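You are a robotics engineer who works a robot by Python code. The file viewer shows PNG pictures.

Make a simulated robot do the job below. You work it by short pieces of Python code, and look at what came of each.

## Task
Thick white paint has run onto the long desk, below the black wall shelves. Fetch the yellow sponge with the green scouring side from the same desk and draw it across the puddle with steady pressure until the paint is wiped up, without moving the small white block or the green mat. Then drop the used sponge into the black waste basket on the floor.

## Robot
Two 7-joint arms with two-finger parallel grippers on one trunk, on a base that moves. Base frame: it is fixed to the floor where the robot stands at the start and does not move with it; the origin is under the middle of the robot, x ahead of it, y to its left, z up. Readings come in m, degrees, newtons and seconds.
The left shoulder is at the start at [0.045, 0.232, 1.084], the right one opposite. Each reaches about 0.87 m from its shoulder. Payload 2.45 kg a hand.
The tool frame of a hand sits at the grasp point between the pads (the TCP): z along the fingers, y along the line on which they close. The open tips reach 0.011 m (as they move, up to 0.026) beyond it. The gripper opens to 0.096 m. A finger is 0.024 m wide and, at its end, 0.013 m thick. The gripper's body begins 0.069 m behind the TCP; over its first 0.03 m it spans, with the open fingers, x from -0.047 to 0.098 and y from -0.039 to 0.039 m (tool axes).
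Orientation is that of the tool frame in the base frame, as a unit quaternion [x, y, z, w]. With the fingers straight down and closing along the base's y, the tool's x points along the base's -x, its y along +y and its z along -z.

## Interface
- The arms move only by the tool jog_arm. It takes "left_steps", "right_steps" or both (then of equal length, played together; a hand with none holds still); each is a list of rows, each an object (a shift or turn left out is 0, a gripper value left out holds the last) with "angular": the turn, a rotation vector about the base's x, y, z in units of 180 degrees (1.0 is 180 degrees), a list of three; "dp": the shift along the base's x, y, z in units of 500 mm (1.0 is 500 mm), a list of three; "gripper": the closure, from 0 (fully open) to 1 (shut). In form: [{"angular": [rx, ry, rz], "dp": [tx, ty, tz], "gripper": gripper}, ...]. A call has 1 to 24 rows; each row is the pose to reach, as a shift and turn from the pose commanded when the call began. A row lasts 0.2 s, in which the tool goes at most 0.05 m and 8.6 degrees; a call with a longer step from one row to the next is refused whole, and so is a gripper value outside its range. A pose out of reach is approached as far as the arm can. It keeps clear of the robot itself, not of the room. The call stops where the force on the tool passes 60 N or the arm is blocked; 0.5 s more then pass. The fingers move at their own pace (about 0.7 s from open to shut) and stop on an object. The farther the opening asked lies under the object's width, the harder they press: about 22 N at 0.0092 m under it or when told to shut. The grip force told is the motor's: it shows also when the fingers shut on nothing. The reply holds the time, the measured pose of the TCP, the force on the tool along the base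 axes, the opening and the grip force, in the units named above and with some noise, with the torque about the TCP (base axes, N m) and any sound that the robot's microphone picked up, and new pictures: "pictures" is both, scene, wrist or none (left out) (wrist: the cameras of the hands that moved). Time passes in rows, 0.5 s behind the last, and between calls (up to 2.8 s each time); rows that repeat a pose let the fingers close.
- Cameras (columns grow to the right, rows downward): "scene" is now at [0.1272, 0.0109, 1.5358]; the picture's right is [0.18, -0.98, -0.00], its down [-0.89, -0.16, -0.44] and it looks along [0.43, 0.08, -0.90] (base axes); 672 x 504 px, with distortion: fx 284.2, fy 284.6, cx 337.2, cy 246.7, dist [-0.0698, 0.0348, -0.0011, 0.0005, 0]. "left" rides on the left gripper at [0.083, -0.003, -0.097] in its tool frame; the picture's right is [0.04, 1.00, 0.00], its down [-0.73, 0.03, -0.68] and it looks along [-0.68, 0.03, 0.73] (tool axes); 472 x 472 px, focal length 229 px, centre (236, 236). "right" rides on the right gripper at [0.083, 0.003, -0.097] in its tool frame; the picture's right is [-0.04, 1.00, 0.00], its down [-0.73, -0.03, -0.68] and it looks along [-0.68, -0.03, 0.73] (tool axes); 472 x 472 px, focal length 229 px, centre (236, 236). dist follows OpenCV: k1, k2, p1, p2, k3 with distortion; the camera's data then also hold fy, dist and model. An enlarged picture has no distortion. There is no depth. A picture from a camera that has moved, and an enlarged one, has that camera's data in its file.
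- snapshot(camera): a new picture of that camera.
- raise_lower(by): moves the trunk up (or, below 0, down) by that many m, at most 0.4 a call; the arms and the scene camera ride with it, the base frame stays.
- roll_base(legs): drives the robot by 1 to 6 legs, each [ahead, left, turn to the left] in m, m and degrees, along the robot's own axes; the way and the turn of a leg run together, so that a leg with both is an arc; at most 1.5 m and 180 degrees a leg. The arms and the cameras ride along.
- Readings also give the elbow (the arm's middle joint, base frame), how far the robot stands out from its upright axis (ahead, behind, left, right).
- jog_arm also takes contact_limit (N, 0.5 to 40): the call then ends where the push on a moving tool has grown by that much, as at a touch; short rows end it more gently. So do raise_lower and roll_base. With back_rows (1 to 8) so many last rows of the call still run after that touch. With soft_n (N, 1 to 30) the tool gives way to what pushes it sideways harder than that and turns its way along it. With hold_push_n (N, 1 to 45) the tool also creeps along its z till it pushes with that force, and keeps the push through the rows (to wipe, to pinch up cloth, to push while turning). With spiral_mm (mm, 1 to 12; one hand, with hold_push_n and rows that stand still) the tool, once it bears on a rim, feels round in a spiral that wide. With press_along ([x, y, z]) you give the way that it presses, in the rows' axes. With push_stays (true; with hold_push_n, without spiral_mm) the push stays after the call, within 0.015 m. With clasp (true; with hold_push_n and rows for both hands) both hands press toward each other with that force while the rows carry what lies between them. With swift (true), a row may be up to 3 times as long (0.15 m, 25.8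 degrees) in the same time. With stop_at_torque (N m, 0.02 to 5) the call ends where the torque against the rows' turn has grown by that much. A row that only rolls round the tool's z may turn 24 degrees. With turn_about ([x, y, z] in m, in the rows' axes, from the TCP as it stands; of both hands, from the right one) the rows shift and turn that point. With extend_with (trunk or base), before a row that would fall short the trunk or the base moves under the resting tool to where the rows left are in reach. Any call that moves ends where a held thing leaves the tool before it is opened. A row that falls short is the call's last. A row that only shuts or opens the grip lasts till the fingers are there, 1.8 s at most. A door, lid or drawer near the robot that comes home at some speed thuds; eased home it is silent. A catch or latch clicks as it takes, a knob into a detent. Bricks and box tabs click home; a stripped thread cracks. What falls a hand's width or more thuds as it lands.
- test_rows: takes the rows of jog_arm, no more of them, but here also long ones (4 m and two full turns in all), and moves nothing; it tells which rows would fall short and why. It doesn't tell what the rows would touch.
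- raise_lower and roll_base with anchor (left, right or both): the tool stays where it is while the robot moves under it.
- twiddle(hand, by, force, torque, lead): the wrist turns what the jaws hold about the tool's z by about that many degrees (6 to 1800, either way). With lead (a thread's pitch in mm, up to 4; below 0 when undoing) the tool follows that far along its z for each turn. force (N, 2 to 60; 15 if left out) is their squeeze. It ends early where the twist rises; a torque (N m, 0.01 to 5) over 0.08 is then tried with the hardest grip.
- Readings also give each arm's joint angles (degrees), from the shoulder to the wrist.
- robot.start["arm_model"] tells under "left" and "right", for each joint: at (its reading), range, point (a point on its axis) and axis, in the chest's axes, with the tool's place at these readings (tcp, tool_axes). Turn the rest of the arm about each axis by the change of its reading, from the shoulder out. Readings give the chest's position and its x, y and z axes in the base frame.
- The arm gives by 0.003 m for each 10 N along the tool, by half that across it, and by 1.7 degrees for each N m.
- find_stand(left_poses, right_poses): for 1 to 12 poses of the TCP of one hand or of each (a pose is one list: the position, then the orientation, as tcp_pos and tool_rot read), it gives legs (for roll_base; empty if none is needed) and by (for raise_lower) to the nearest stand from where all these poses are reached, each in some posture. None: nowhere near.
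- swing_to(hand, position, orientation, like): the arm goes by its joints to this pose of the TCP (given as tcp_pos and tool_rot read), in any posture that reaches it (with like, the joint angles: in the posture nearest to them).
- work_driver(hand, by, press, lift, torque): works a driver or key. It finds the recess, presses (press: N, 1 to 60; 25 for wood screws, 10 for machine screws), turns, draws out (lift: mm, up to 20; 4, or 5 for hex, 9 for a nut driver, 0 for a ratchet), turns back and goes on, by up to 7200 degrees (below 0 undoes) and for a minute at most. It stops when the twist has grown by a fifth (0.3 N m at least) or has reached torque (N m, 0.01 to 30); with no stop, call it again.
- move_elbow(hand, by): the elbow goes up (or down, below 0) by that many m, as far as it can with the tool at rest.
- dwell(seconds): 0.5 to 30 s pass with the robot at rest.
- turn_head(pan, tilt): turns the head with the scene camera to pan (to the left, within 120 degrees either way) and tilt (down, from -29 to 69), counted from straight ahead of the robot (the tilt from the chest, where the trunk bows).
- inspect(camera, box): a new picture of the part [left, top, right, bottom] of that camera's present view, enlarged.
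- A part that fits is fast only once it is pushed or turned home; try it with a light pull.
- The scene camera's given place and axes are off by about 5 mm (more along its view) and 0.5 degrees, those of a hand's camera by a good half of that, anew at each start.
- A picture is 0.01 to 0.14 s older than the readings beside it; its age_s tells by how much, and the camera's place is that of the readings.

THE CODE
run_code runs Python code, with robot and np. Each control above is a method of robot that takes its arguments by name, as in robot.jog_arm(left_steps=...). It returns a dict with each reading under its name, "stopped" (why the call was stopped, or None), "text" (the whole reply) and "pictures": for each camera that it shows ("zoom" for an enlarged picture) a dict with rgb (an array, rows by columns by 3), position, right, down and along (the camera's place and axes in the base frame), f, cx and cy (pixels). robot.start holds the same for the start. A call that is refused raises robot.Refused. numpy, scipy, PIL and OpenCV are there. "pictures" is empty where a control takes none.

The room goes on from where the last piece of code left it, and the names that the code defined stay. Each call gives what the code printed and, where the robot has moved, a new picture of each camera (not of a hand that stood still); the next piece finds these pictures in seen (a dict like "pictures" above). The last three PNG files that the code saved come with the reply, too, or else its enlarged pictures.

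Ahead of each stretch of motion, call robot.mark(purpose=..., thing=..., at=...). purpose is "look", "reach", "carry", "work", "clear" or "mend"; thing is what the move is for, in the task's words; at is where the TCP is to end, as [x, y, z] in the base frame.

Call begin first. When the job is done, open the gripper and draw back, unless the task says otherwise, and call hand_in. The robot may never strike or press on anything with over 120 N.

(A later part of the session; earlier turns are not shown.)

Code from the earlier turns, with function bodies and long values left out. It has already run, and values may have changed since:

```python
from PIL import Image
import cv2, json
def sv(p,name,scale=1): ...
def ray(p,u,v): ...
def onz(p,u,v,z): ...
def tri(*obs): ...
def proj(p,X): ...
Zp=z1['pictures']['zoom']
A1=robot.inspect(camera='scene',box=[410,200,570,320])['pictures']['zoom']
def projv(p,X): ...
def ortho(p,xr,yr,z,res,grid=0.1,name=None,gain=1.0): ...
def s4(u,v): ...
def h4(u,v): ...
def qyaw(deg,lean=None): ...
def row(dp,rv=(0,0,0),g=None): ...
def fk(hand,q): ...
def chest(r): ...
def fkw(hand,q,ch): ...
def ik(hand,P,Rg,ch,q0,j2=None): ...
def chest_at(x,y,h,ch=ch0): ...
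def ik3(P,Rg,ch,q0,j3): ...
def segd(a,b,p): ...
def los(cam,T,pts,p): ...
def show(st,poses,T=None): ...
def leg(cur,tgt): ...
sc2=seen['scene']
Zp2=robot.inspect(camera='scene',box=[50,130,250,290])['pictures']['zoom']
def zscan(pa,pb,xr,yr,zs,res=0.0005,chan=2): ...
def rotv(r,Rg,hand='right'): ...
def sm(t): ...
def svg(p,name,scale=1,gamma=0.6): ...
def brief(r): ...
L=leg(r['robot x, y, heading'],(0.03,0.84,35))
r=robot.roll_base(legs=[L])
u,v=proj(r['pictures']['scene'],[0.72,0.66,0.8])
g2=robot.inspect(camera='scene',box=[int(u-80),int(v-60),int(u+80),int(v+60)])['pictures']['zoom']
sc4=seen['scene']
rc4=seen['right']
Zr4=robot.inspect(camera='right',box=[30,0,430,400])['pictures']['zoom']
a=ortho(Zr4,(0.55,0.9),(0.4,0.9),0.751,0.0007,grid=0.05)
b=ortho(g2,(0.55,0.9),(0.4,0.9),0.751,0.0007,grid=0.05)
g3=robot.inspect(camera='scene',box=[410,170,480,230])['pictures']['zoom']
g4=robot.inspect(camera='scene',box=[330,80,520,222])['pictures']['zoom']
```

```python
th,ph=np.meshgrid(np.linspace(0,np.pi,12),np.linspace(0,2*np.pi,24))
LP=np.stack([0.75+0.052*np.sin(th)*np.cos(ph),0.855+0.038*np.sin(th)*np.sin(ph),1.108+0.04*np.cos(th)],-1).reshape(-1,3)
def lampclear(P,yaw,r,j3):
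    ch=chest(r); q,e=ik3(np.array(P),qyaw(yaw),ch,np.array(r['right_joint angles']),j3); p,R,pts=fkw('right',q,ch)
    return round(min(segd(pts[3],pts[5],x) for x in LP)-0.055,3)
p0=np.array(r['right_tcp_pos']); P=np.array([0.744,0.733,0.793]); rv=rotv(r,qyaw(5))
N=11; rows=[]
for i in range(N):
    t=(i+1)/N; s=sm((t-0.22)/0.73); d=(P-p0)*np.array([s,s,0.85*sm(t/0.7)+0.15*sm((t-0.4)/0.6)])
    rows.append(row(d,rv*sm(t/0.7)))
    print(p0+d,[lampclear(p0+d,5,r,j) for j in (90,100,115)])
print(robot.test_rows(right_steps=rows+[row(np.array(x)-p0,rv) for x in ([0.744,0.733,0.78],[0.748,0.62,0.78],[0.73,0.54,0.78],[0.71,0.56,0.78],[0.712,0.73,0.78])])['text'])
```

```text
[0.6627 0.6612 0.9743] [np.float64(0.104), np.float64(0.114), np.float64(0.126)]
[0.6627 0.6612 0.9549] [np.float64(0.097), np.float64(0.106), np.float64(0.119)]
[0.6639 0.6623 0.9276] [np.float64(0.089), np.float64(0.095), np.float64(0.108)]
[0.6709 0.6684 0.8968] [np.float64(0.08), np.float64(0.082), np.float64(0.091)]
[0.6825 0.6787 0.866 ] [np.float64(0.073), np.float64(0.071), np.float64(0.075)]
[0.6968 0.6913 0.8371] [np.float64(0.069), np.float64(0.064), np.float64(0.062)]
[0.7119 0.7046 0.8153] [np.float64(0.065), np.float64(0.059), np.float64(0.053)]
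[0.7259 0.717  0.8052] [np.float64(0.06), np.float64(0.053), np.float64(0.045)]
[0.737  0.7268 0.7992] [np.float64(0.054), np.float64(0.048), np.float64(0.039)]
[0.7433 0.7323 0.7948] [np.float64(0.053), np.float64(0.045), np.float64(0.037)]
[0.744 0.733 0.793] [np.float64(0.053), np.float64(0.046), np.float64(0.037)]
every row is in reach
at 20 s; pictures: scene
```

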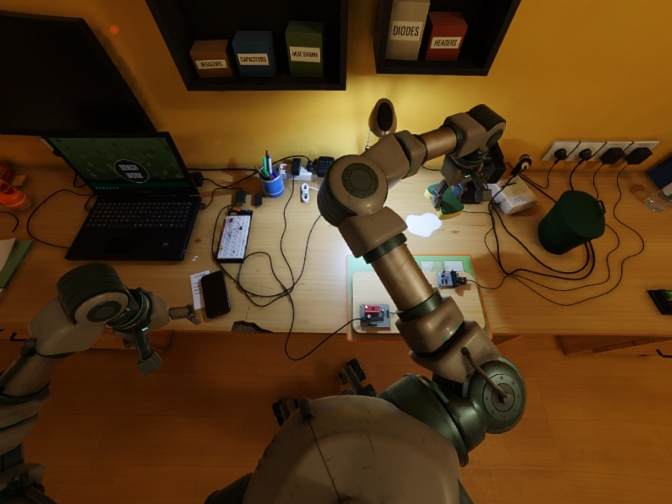

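```python
robot.mark(purpose='carry',thing='yellow sponge',at=list(P))
r=robot.jog_arm(right_steps=rows); brief(r)
```

```text
t: 22.1
right_tcp_pos: [0.7432, 0.7316, 0.7917]
right_tool_rot: [-0.045, 0.999, -0.001, 0.001]
right_ft_force: [-0.3, 0.2, -0.1]
right_ft_torque: [0.03, -0.04, 0.02]
right_grip_width: 0.0448
right_gripper_force: 6.5
right_joint angles: [98.9, -7.9, 106.7, 81.2, 85.8, 73.8, 136.8]
right_elbow: [0.4792, 0.8936, 1.0849]
right joints allow a turn about the tool's z of: [30.0, -310.0]
trunk travel left (down, up): [-0.252, 0.315]
robot x, y, heading: [0.0353, 0.8476, 34.5]
stands out: [0.564, 0.312, 0.543, 0.544]
chest position: [0.0627, 0.8666, 1.0836]
head pan, tilt: [-27.9, 59.9]
at 22 s; pictures: scene, right
```

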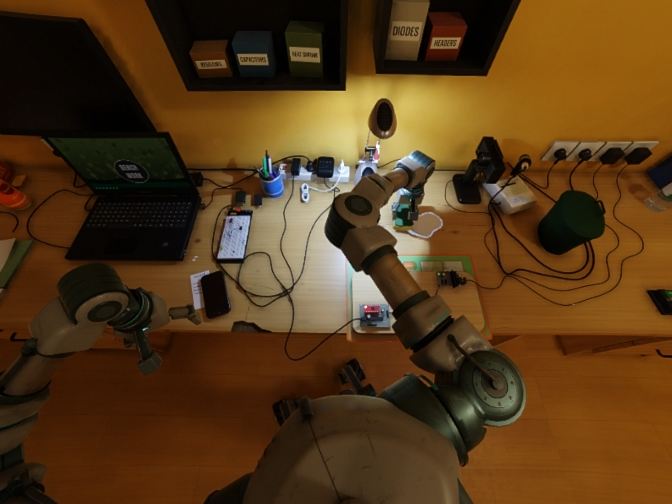

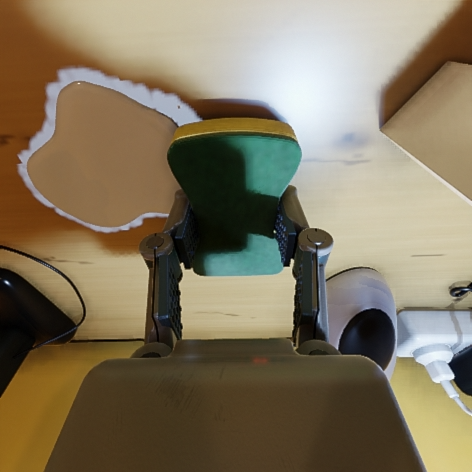

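```python
rc5=seen['right']
def topview(r,name='o2.png',gain=1.0):
    s=robot.snapshot(camera='scene')['pictures']['scene']
    u,v=proj(s,[0.72,0.65,0.75])
    gs=robot.inspect(camera='scene',box=[int(u-60),int(v-45),int(u+60),int(v+45)])['pictures']['zoom']
    w=robot.snapshot(camera='right')['pictures']['right']
    a=ortho(w,(0.58,0.86),(0.48,0.86),0.751,0.00055,grid=0.05,gain=gain)
    b=ortho(gs,(0.58,0.86),(0.48,0.86),0.751,0.00055,grid=0.05,gain=gain)
    Image.fromarray(np.hstack([a,b])).save(name); return gs,w
gs,w=topview(r); sv(gs,'o1.png',1.4)
```

```text
at 23 s; pictures: o2.png, o1.png
```

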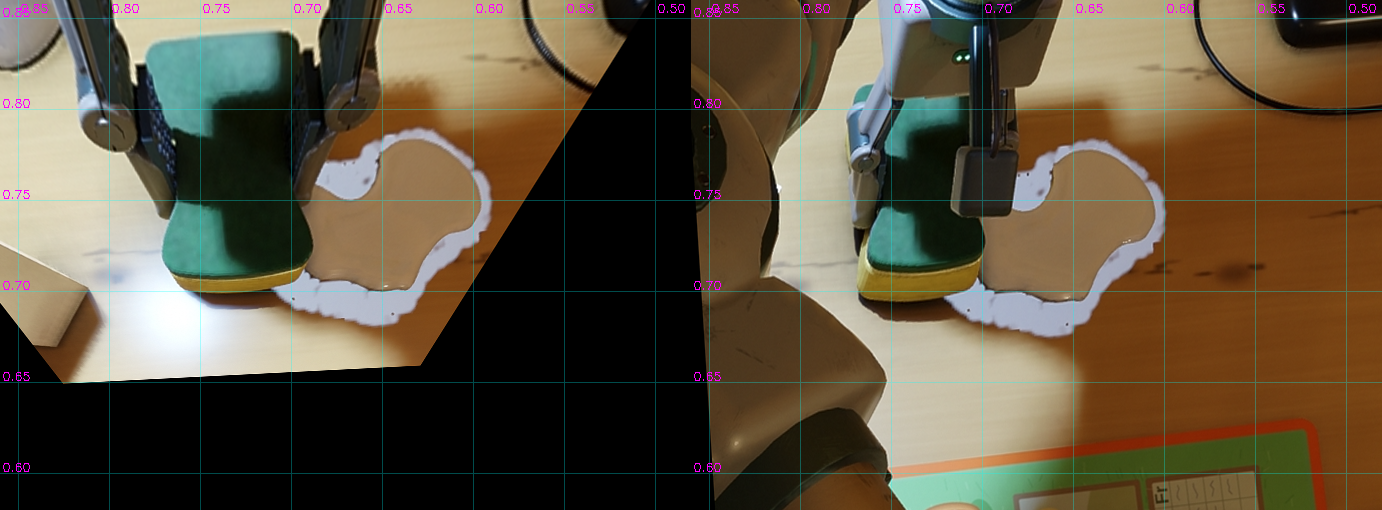

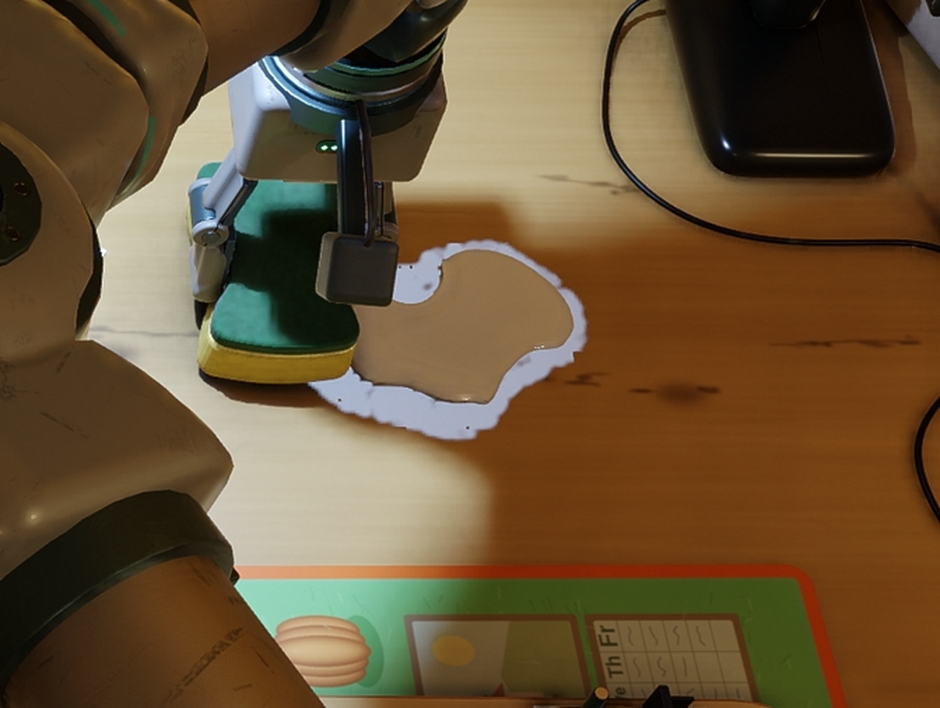

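```python
from scipy.interpolate import PchipInterpolator
def path_rows(p0,wps,n,dz=0):
    W=np.array([p0[:2]]+[np.array(w) for w in wps]); s=np.r_[0,np.cumsum(np.linalg.norm(np.diff(W,axis=0),axis=1))]
    f=PchipInterpolator(s,W)
    return [row(np.r_[f(s[-1]*(i+1)/n)-p0[:2],dz]) for i in range(n)]
p0=np.array(r['right_tcp_pos'])
rows=[row([0,0,-0.005]),row([0,0,-0.008]),row([0,-0.001,-0.008])]+path_rows(p0,[(0.746,0.70),(0.751,0.64),(0.749,0.595),(0.738,0.548)],20,-0.008)
robot.mark(purpose='work',thing='puddle of white paint',at=[0.738,0.548,0.78])
r=robot.jog_arm(right_steps=rows,hold_push_n=5); brief(r)
gs,w=topview(r); sv(gs,'o1.png',1.4)
```

```text
t: 28.3
right_tcp_pos: [0.7401, 0.5498, 0.7815]
right_tool_rot: [-0.045, 0.999, 0.002, 0.002]
right_ft_force: [0.5, 2.5, 5.0]
right_ft_torque: [0.11, 0.03, 0.01]
right_grip_width: 0.0451
right_gripper_force: 7.8
right_joint angles: [96.5, 13.2, 105.6, 77.2, 87.5, 74.9, 119.2]
right_elbow: [0.537, 0.778, 1.074]
right joints allow a turn about the tool's z of: [50.0, -290.0]
trunk travel left (down, up): [-0.252, 0.315]
robot x, y, heading: [0.0353, 0.8476, 34.5]
stands out: [0.46, 0.312, 0.543, 0.689]
chest position: [0.0616, 0.8666, 1.0839]
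head pan, tilt: [-27.9, 59.9]
at 29 s; pictures: scene, right, o2.png, o1.png
```

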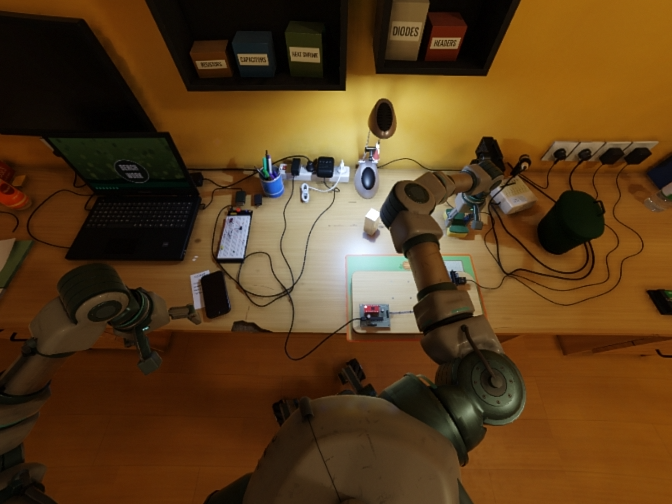

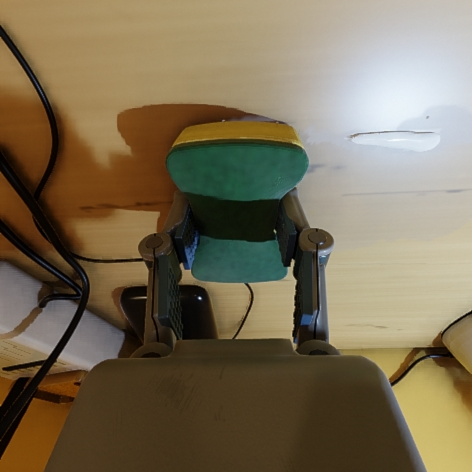

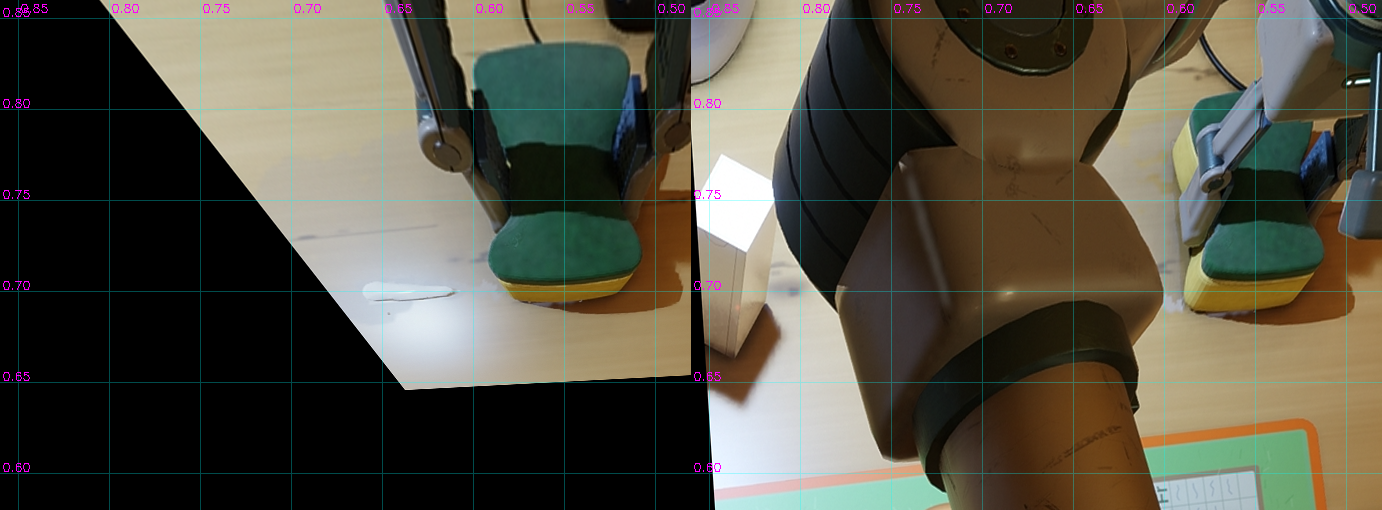

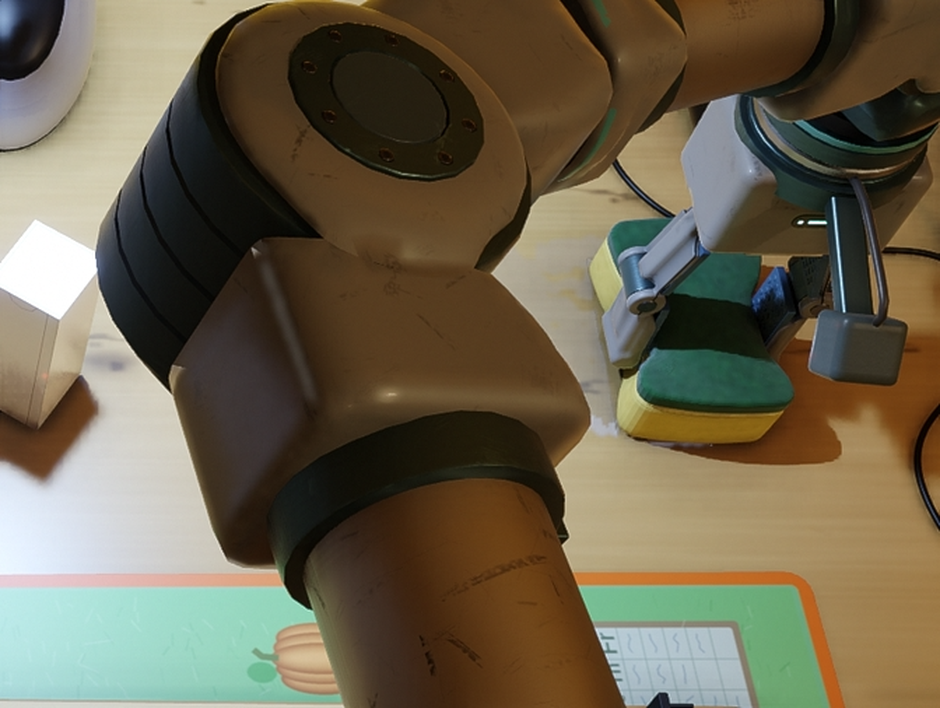

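```python
e1=robot.inspect(camera='right',box=[252,60,472,280])['pictures']['zoom']; sv(e1,'o1.png',2)
def blue(p,name,scale=2,lo=0.5,hi=1.05):
    a=cv2.GaussianBlur(np.asarray(p['rgb']).astype(np.float32),(0,0),1.0); q=a[...,2]/(a[...,0]+1)
    im=np.clip((q-lo)/(hi-lo)*255,0,255).astype(np.uint8); out=dict(p); out['rgb']=np.dstack([im]*3)
    if name: sv(out,name,scale)
    return out
blue(e1,'o2.png');
```

```text
at 29 s; pictures: o1.png, o2.png
```

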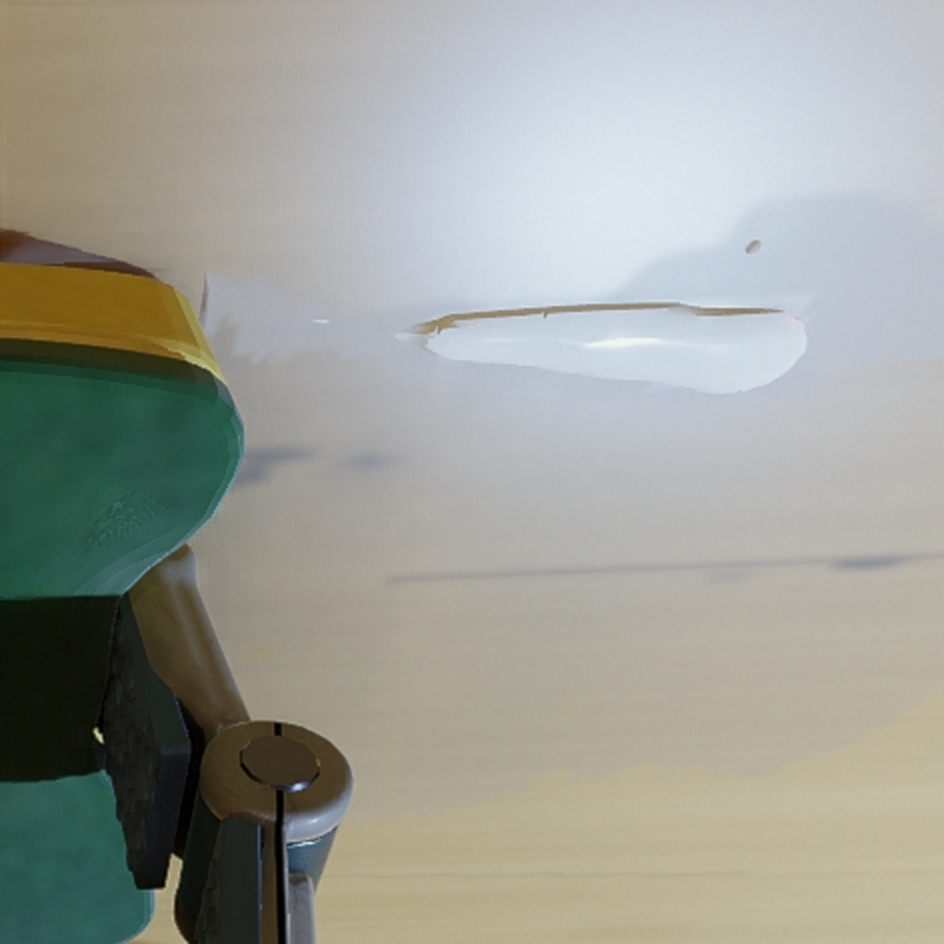

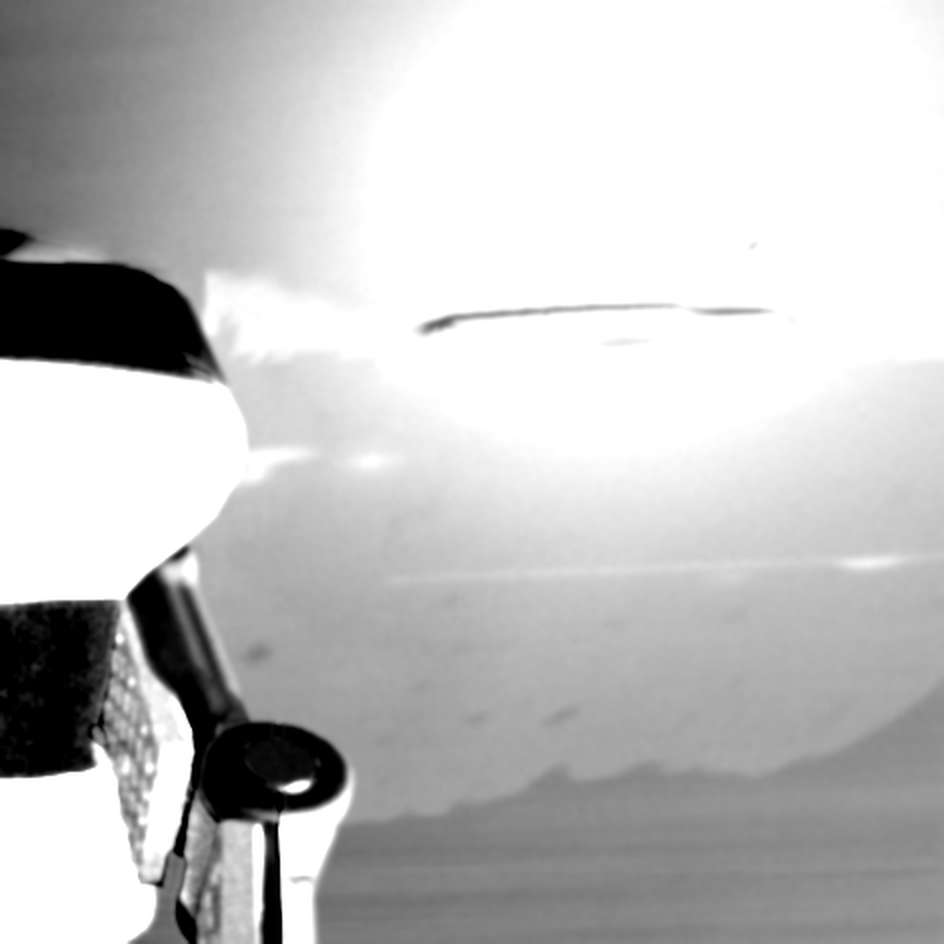

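```python
p0=np.array(r['right_tcp_pos'])
print(lampclear([0.72,0.738,0.78],5,r,110))
rows=path_rows(p0,[(0.724,0.543),(0.712,0.565),(0.712,0.66),(0.720,0.738)],22)
robot.mark(purpose='work',thing='puddle of white paint',at=[0.72,0.738,0.78])
r=robot.jog_arm(right_steps=rows,hold_push_n=6); brief(r)
gs,w=topview(r); sv(gs,'o1.png',1.4)
e1=robot.inspect(camera='right',box=[0,60,250,310])['pictures']['zoom']; sv(e1,'o3.png',2)
```

```text
0.054
t: 33.8
right_tcp_pos: [0.7177, 0.734, 0.7797]
right_tool_rot: [-0.043, 0.999, -0.002, 0.002]
right_ft_force: [-0.4, -3.7, 6.5]
right_ft_torque: [-0.16, 0.06, -0.01]
right_grip_width: 0.0451
right_gripper_force: 7.8
right_joint angles: [98.2, -11.3, 107.3, 87.4, 88.0, 72.7, 133.9]
right_elbow: [0.465, 0.9089, 1.0812]
right joints allow a turn about the tool's z of: [30.0, -310.0]
trunk travel left (down, up): [-0.252, 0.315]
robot x, y, heading: [0.0353, 0.8476, 34.5]
stands out: [0.545, 0.312, 0.543, 0.526]
chest position: [0.0612, 0.8663, 1.084]
head pan, tilt: [-27.9, 59.9]
at 34 s; pictures: scene, right, o2.png, o1.png, o3.png
```

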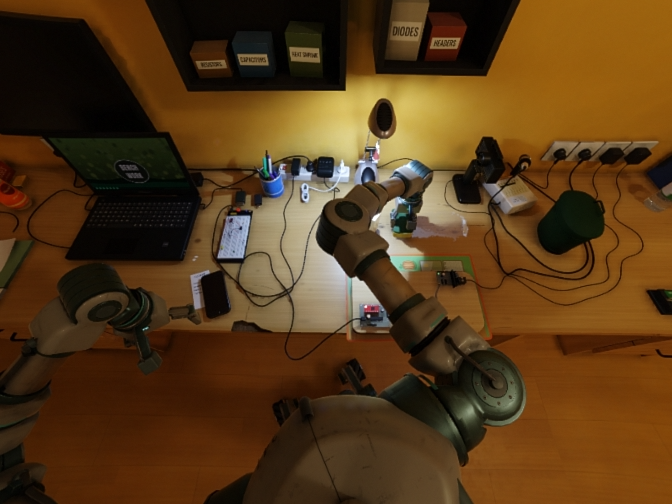

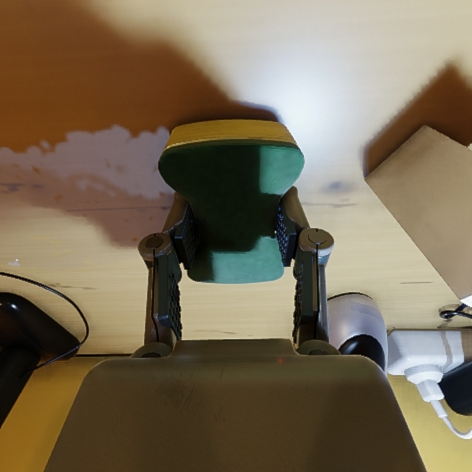

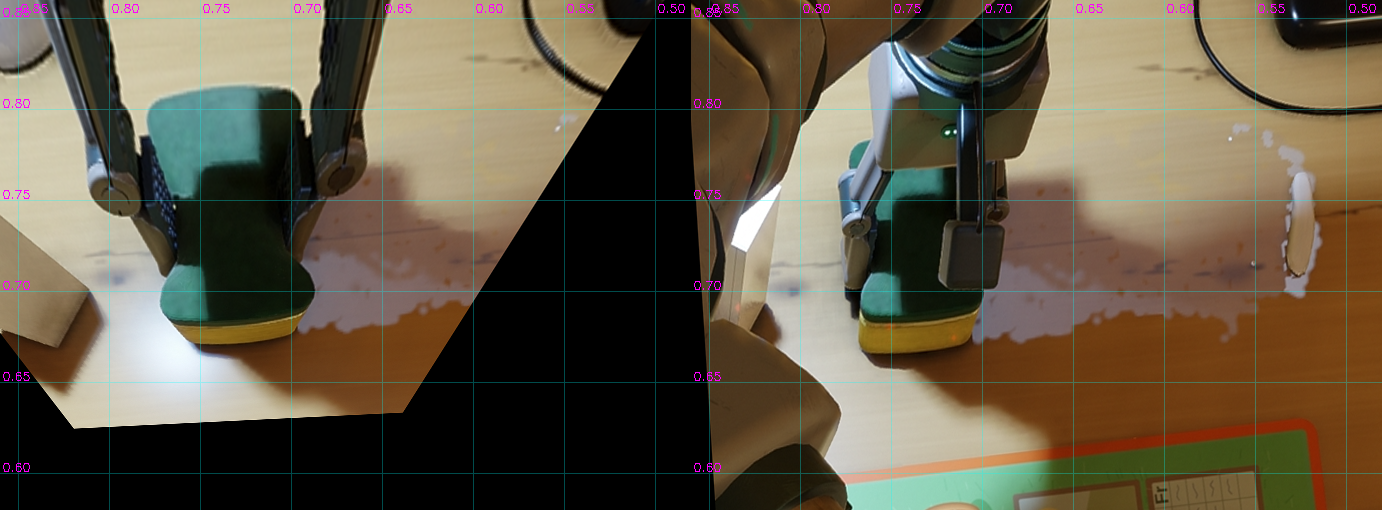

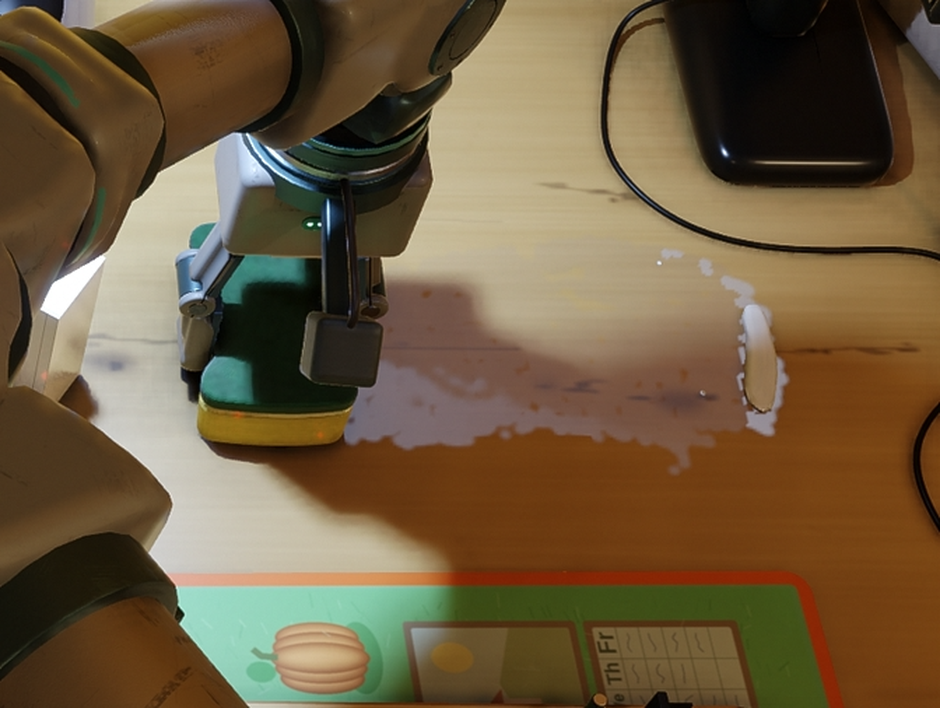

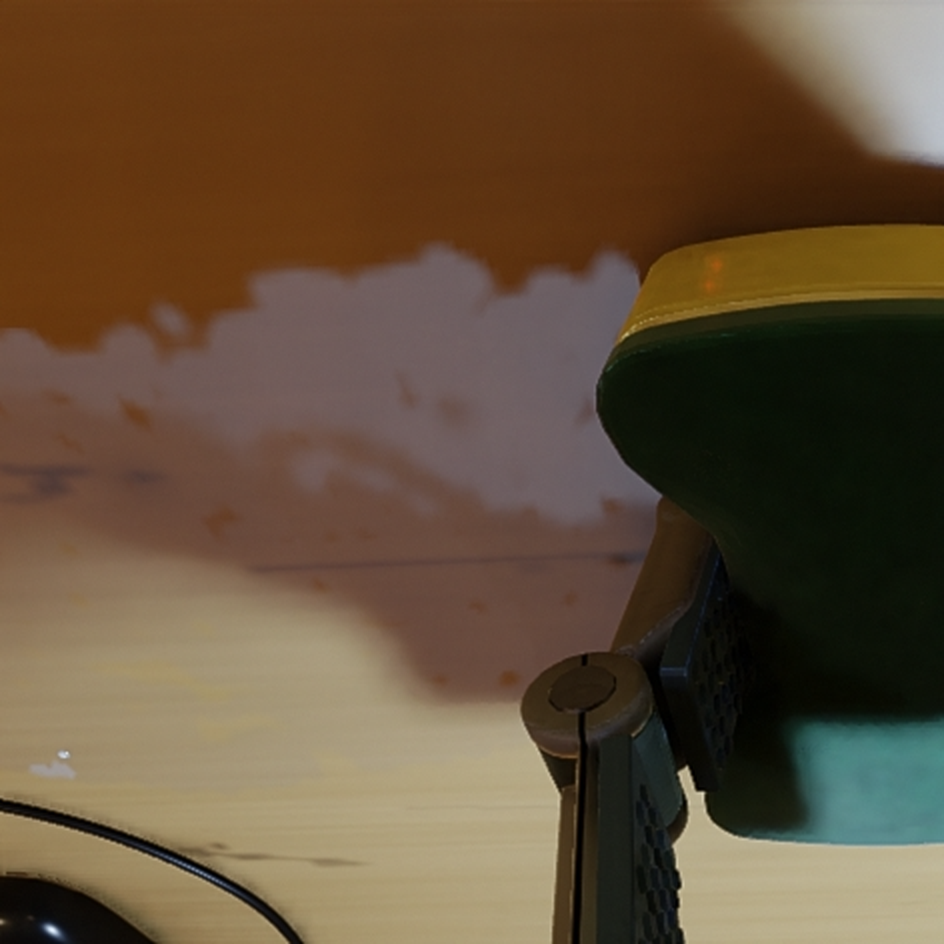

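```python
gs_2=gs
p0=np.array(r['right_tcp_pos'])
rows=path_rows(p0,[(0.712,0.70),(0.711,0.62),(0.713,0.562)],22)
robot.mark(purpose='work',thing='puddle of white paint',at=[0.713,0.562,0.78])
r=robot.jog_arm(right_steps=rows,hold_push_n=6); brief(r)
gs,w=topview(r); sv(gs,'o1.png',1.4)
e1=robot.inspect(camera='right',box=[252,60,472,280])['pictures']['zoom']; sv(e1,'o3.png',2)
```

```text
t: 39.1
right_tcp_pos: [0.7127, 0.5666, 0.7802]
right_tool_rot: [-0.045, 0.999, 0.003, 0.002]
right_ft_force: [-1.0, 3.6, 6.3]
right_ft_torque: [0.14, 0.03, -0.01]
right_grip_width: 0.0457
right_gripper_force: 8.6
right_joint angles: [96.7, 8.4, 105.7, 85.3, 89.6, 74.7, 115.7]
right_elbow: [0.5286, 0.8075, 1.0707]
right joints allow a turn about the tool's z of: [50.0, -290.0]
trunk travel left (down, up): [-0.252, 0.315]
robot x, y, heading: [0.0353, 0.8476, 34.5]
stands out: [0.459, 0.312, 0.544, 0.661]
chest position: [0.062, 0.8674, 1.085]
head pan, tilt: [-27.9, 59.9]
at 40 s; pictures: scene, right, o2.png, o1.png, o3.png
```

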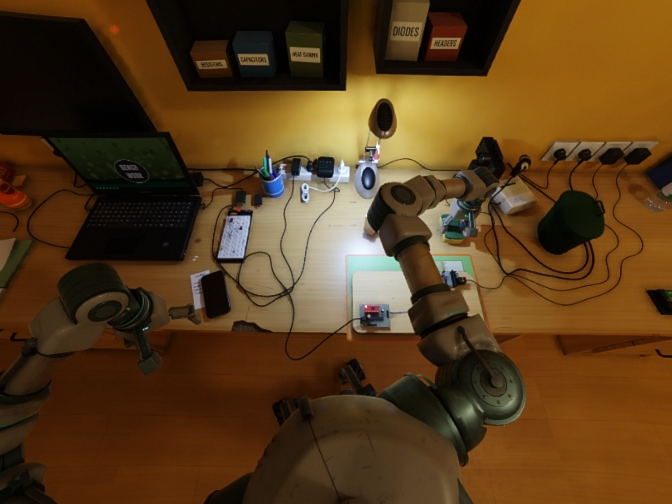

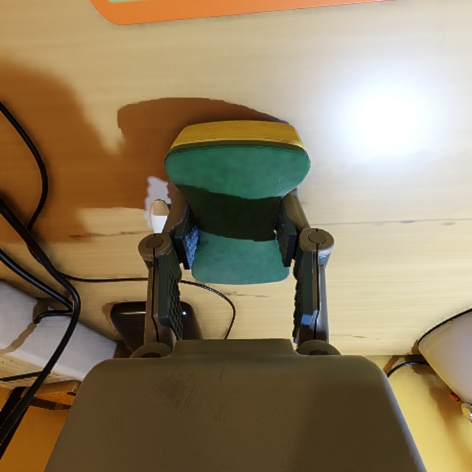

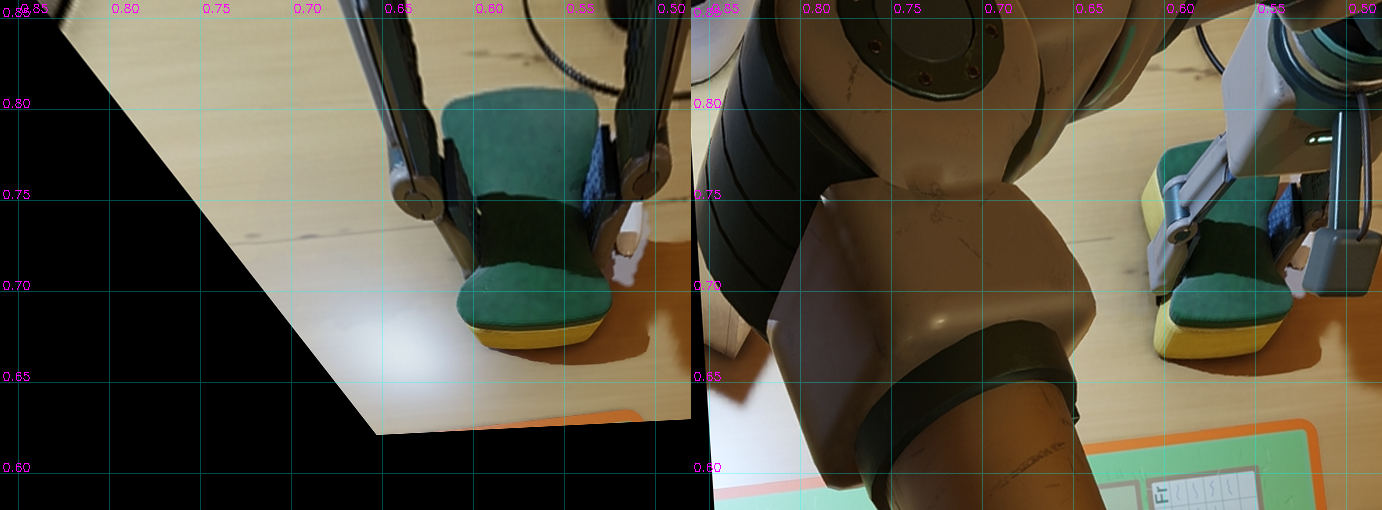

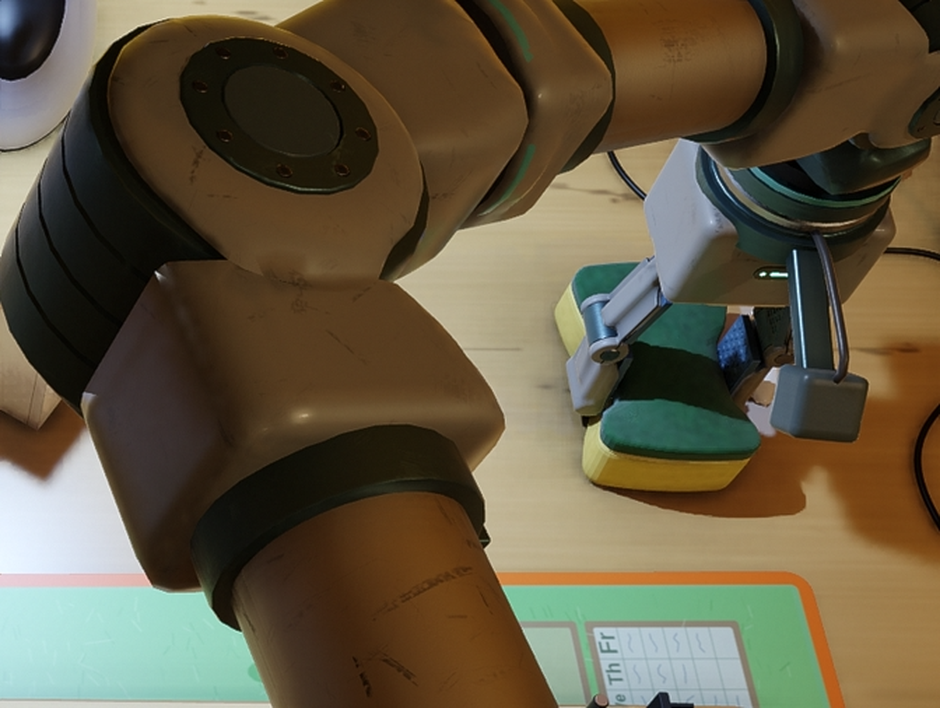

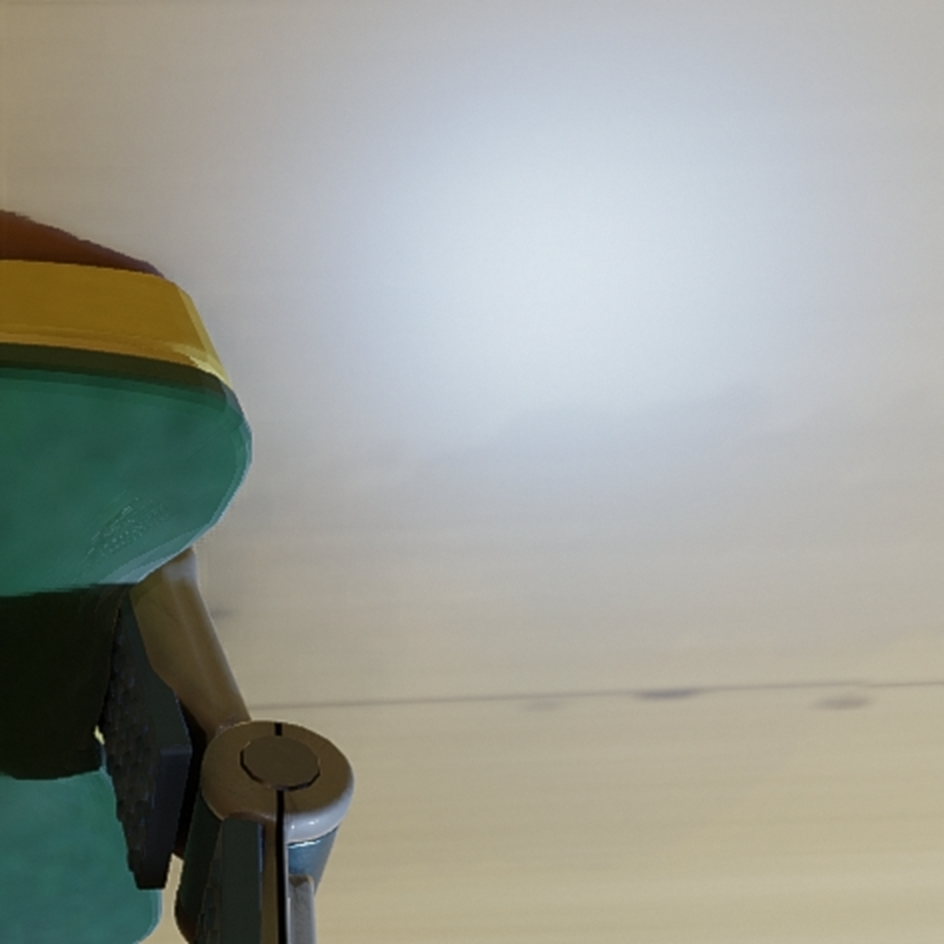

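```python
def crop(p,box,scale,gamma=0.45):
    a=np.asarray(p['rgb'])[box[1]:box[3],box[0]:box[2]]
    a=(255*(a/255.)**gamma).astype(np.uint8); return cv2.resize(a,None,fx=scale,fy=scale,interpolation=cv2.INTER_CUBIC)
Image.fromarray(crop(rc4,(0,160,160,360),5)).save('o1.png')
svg(Zp2,'o2.png',1.5,0.5)
g5=robot.inspect(camera='scene',box=[440,125,530,215])['pictures']['zoom']; svg(g5,'o3.png',1.3,0.45); print(g5['rgb'].shape,Zp2['rgb'].shape)
```

```text
(506, 672, 3) (506, 672, 3)
at 40 s; pictures: o1.png, o2.png, o3.png
```

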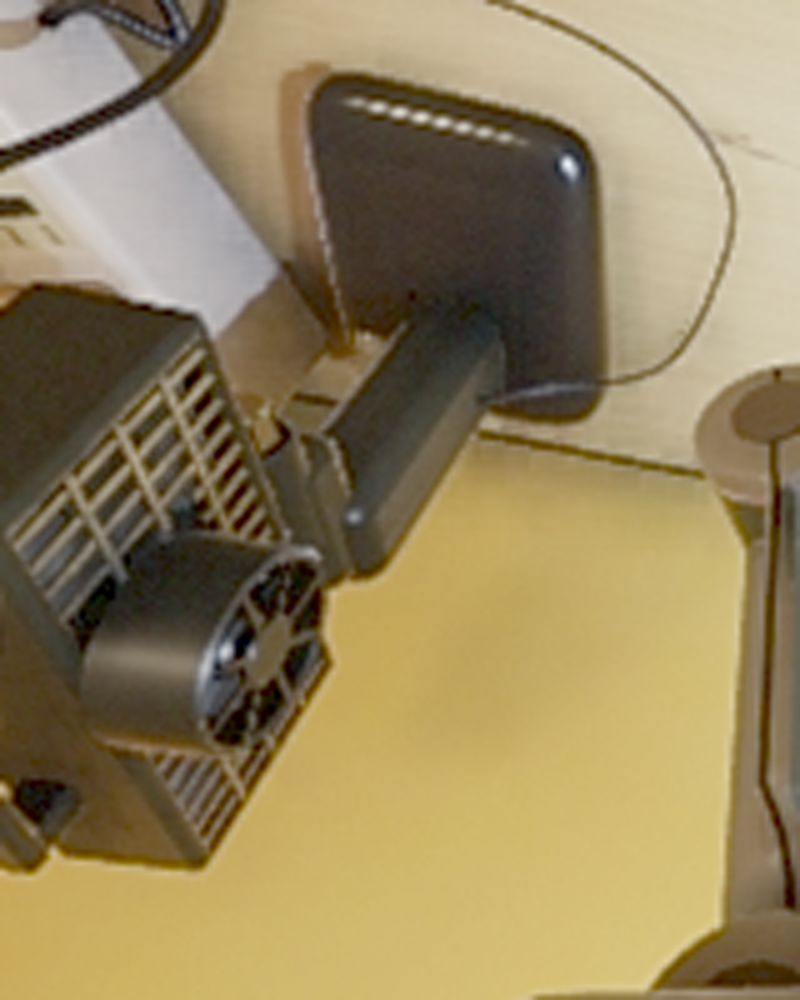

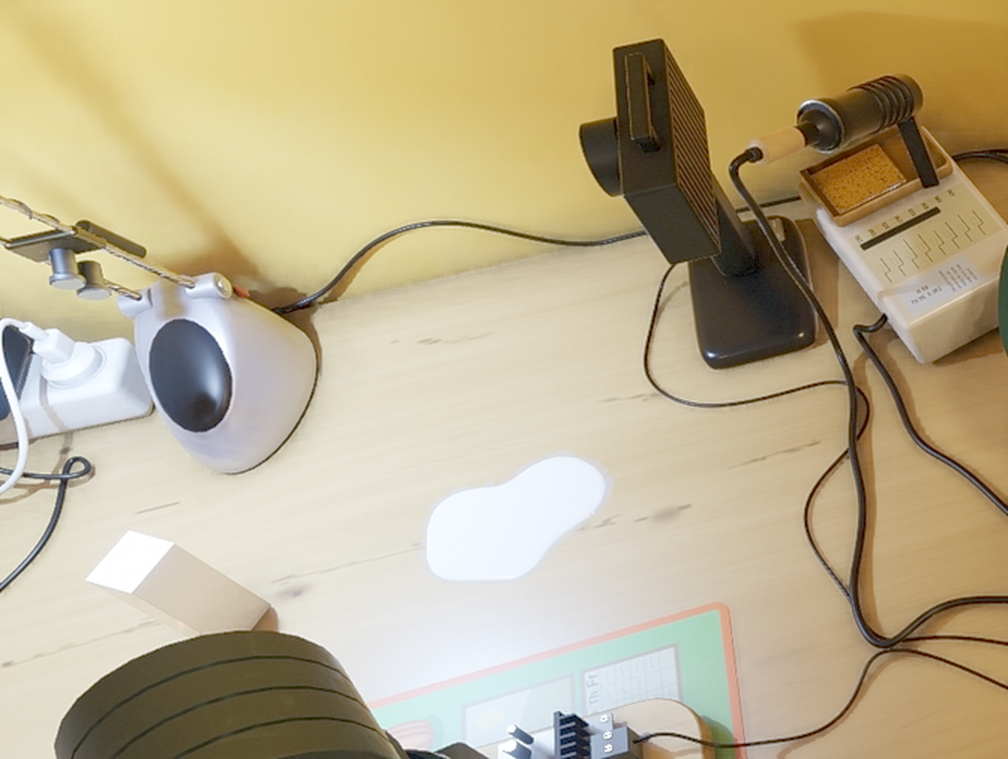

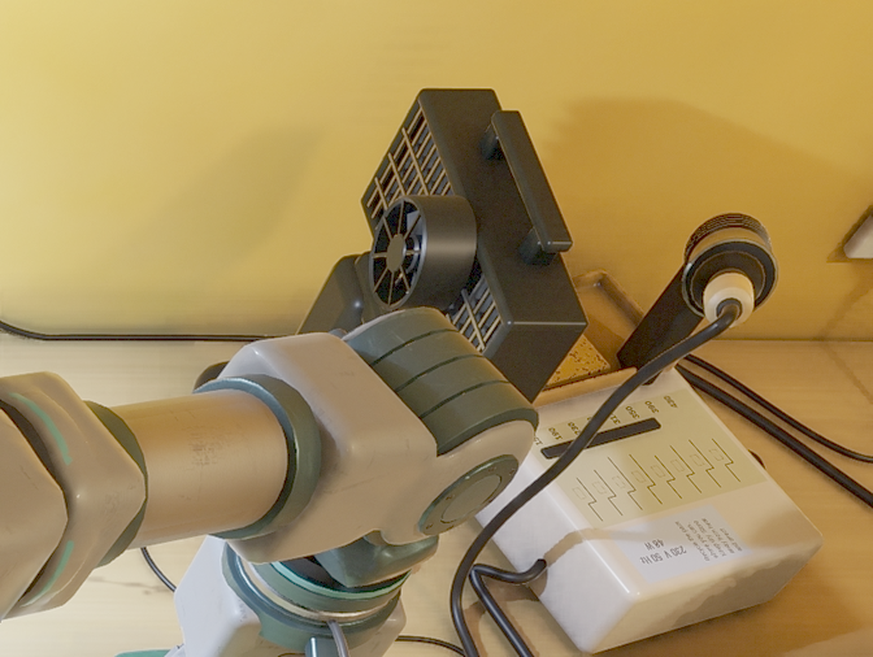

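```python
def a_(u,v): return (rc4,u/5-0.4,160+v/5-0.4)
def b_(u,v): return (Zp2,u/1.5,v/1.5)
def c_(u,v): return (g5,u/1.3,v/1.3)
print('near top left',tri(b_(624,196),c_(511,322)))
print('near top right',tri(b_(674,184),c_(587,324)))
print('near bottom left',tri(b_(670,264),a_(197,316)))
print('near bottom right',tri(b_(720,254),a_(35,284)))
print('far top left',tri(b_(613,48),c_(421,89),a_(203,868)))
print('iron cable',tri(b_(752,154),c_(730,312)))
print('wrist',fkw('right',np.array(r['right_joint angles']),chest(r))[2][5:], [onz(g5,u/1.3,v/1.3,0.99) for u,v in ((537,420),(410,308),(490,358))])
```

```text
near top left (array([0.8122, 0.5001, 0.9444]), [0.001424604283304197, 0.0014246042833041266])
near top right (array([0.8146, 0.4697, 0.9451]), [0.0010026902864830687, 0.0010026902864831116])
near bottom left (array([0.802 , 0.4956, 0.8939]), [0.0022924400049519292, 0.0022924400049520607])
near bottom right (array([0.8065, 0.4651, 0.892 ]), [0.0028053630149733394, 0.0028053630149731824])
far top left (array([0.9485, 0.5125, 0.9489]), [0.0008336126567213303, 0.005690590234697139, 0.005962206049398456])
iron cable (array([0.818 , 0.4179, 0.9552]), [0.0003835155978207821, 0.0003835155978205223])
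wrist [[0.71   0.5634 0.9899]
 [0.7104 0.5639 0.9348]] [array([0.7147, 0.5283, 0.99  ]), array([0.767 , 0.5665, 0.99  ]), array([0.7442, 0.5404, 0.99  ])]
at 40 s; pictures: none, as the robot has not moved
```

```python
p0=np.array(r['right_tcp_pos'])
pts=[(0.713,0.565,0.793),(0.717,0.553,0.801),(0.725,0.528,0.802),(0.731,0.511,0.798),(0.732,0.508,0.790)]
robot.mark(purpose='work',thing='puddle of white paint',at=[0.745,0.735,0.78])
r=robot.jog_arm(right_steps=[row(np.array(p)-p0) for p in pts]); print(r['right_tcp_pos'],r['right_ft_force'],r['stopped'])
if r['stopped'] is None and np.linalg.norm(r['right_ft_force'])<3:
    p0=np.array(r['right_tcp_pos']); dz=0.782-p0[2]
    rows=[row([0,0,dz*0.7]),row([0,0,dz])]+path_rows(p0,[(0.742,0.531),(0.751,0.558),(0.753,0.63),(0.745,0.735)],22,dz)
    r=robot.jog_arm(right_steps=rows,hold_push_n=6); brief(r)
gs,w=topview(r); sv(gs,'o1.png',1.4)
e1=robot.inspect(camera='right',box=[0,60,250,310])['pictures']['zoom']; sv(e1,'o3.png',2)
```

```text
[0.7342, 0.505, 0.7867] [0.4, 1.0, 0.6] None
t: 46.8
right_tcp_pos: [0.7446, 0.7355, 0.7808]
right_tool_rot: [-0.045, 0.999, -0.003, 0.002]
right_ft_force: [0.3, -3.3, 5.7]
right_ft_torque: [-0.11, -0.03, 0.02]
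right_grip_width: 0.0454
right_gripper_force: 8.1
right_joint angles: [96.5, -8.2, 105.3, 80.1, 87.9, 74.3, 137.7]
right_elbow: [0.478, 0.8958, 1.0714]
right joints allow a turn about the tool's z of: [30.0, -310.0]
trunk travel left (down, up): [-0.252, 0.315]
robot x, y, heading: [0.0353, 0.8476, 34.5]
stands out: [0.567, 0.312, 0.543, 0.541]
chest position: [0.0617, 0.8662, 1.0849]
head pan, tilt: [-27.9, 59.9]
at 47 s; pictures: scene, right, o2.png, o1.png, o3.png
```

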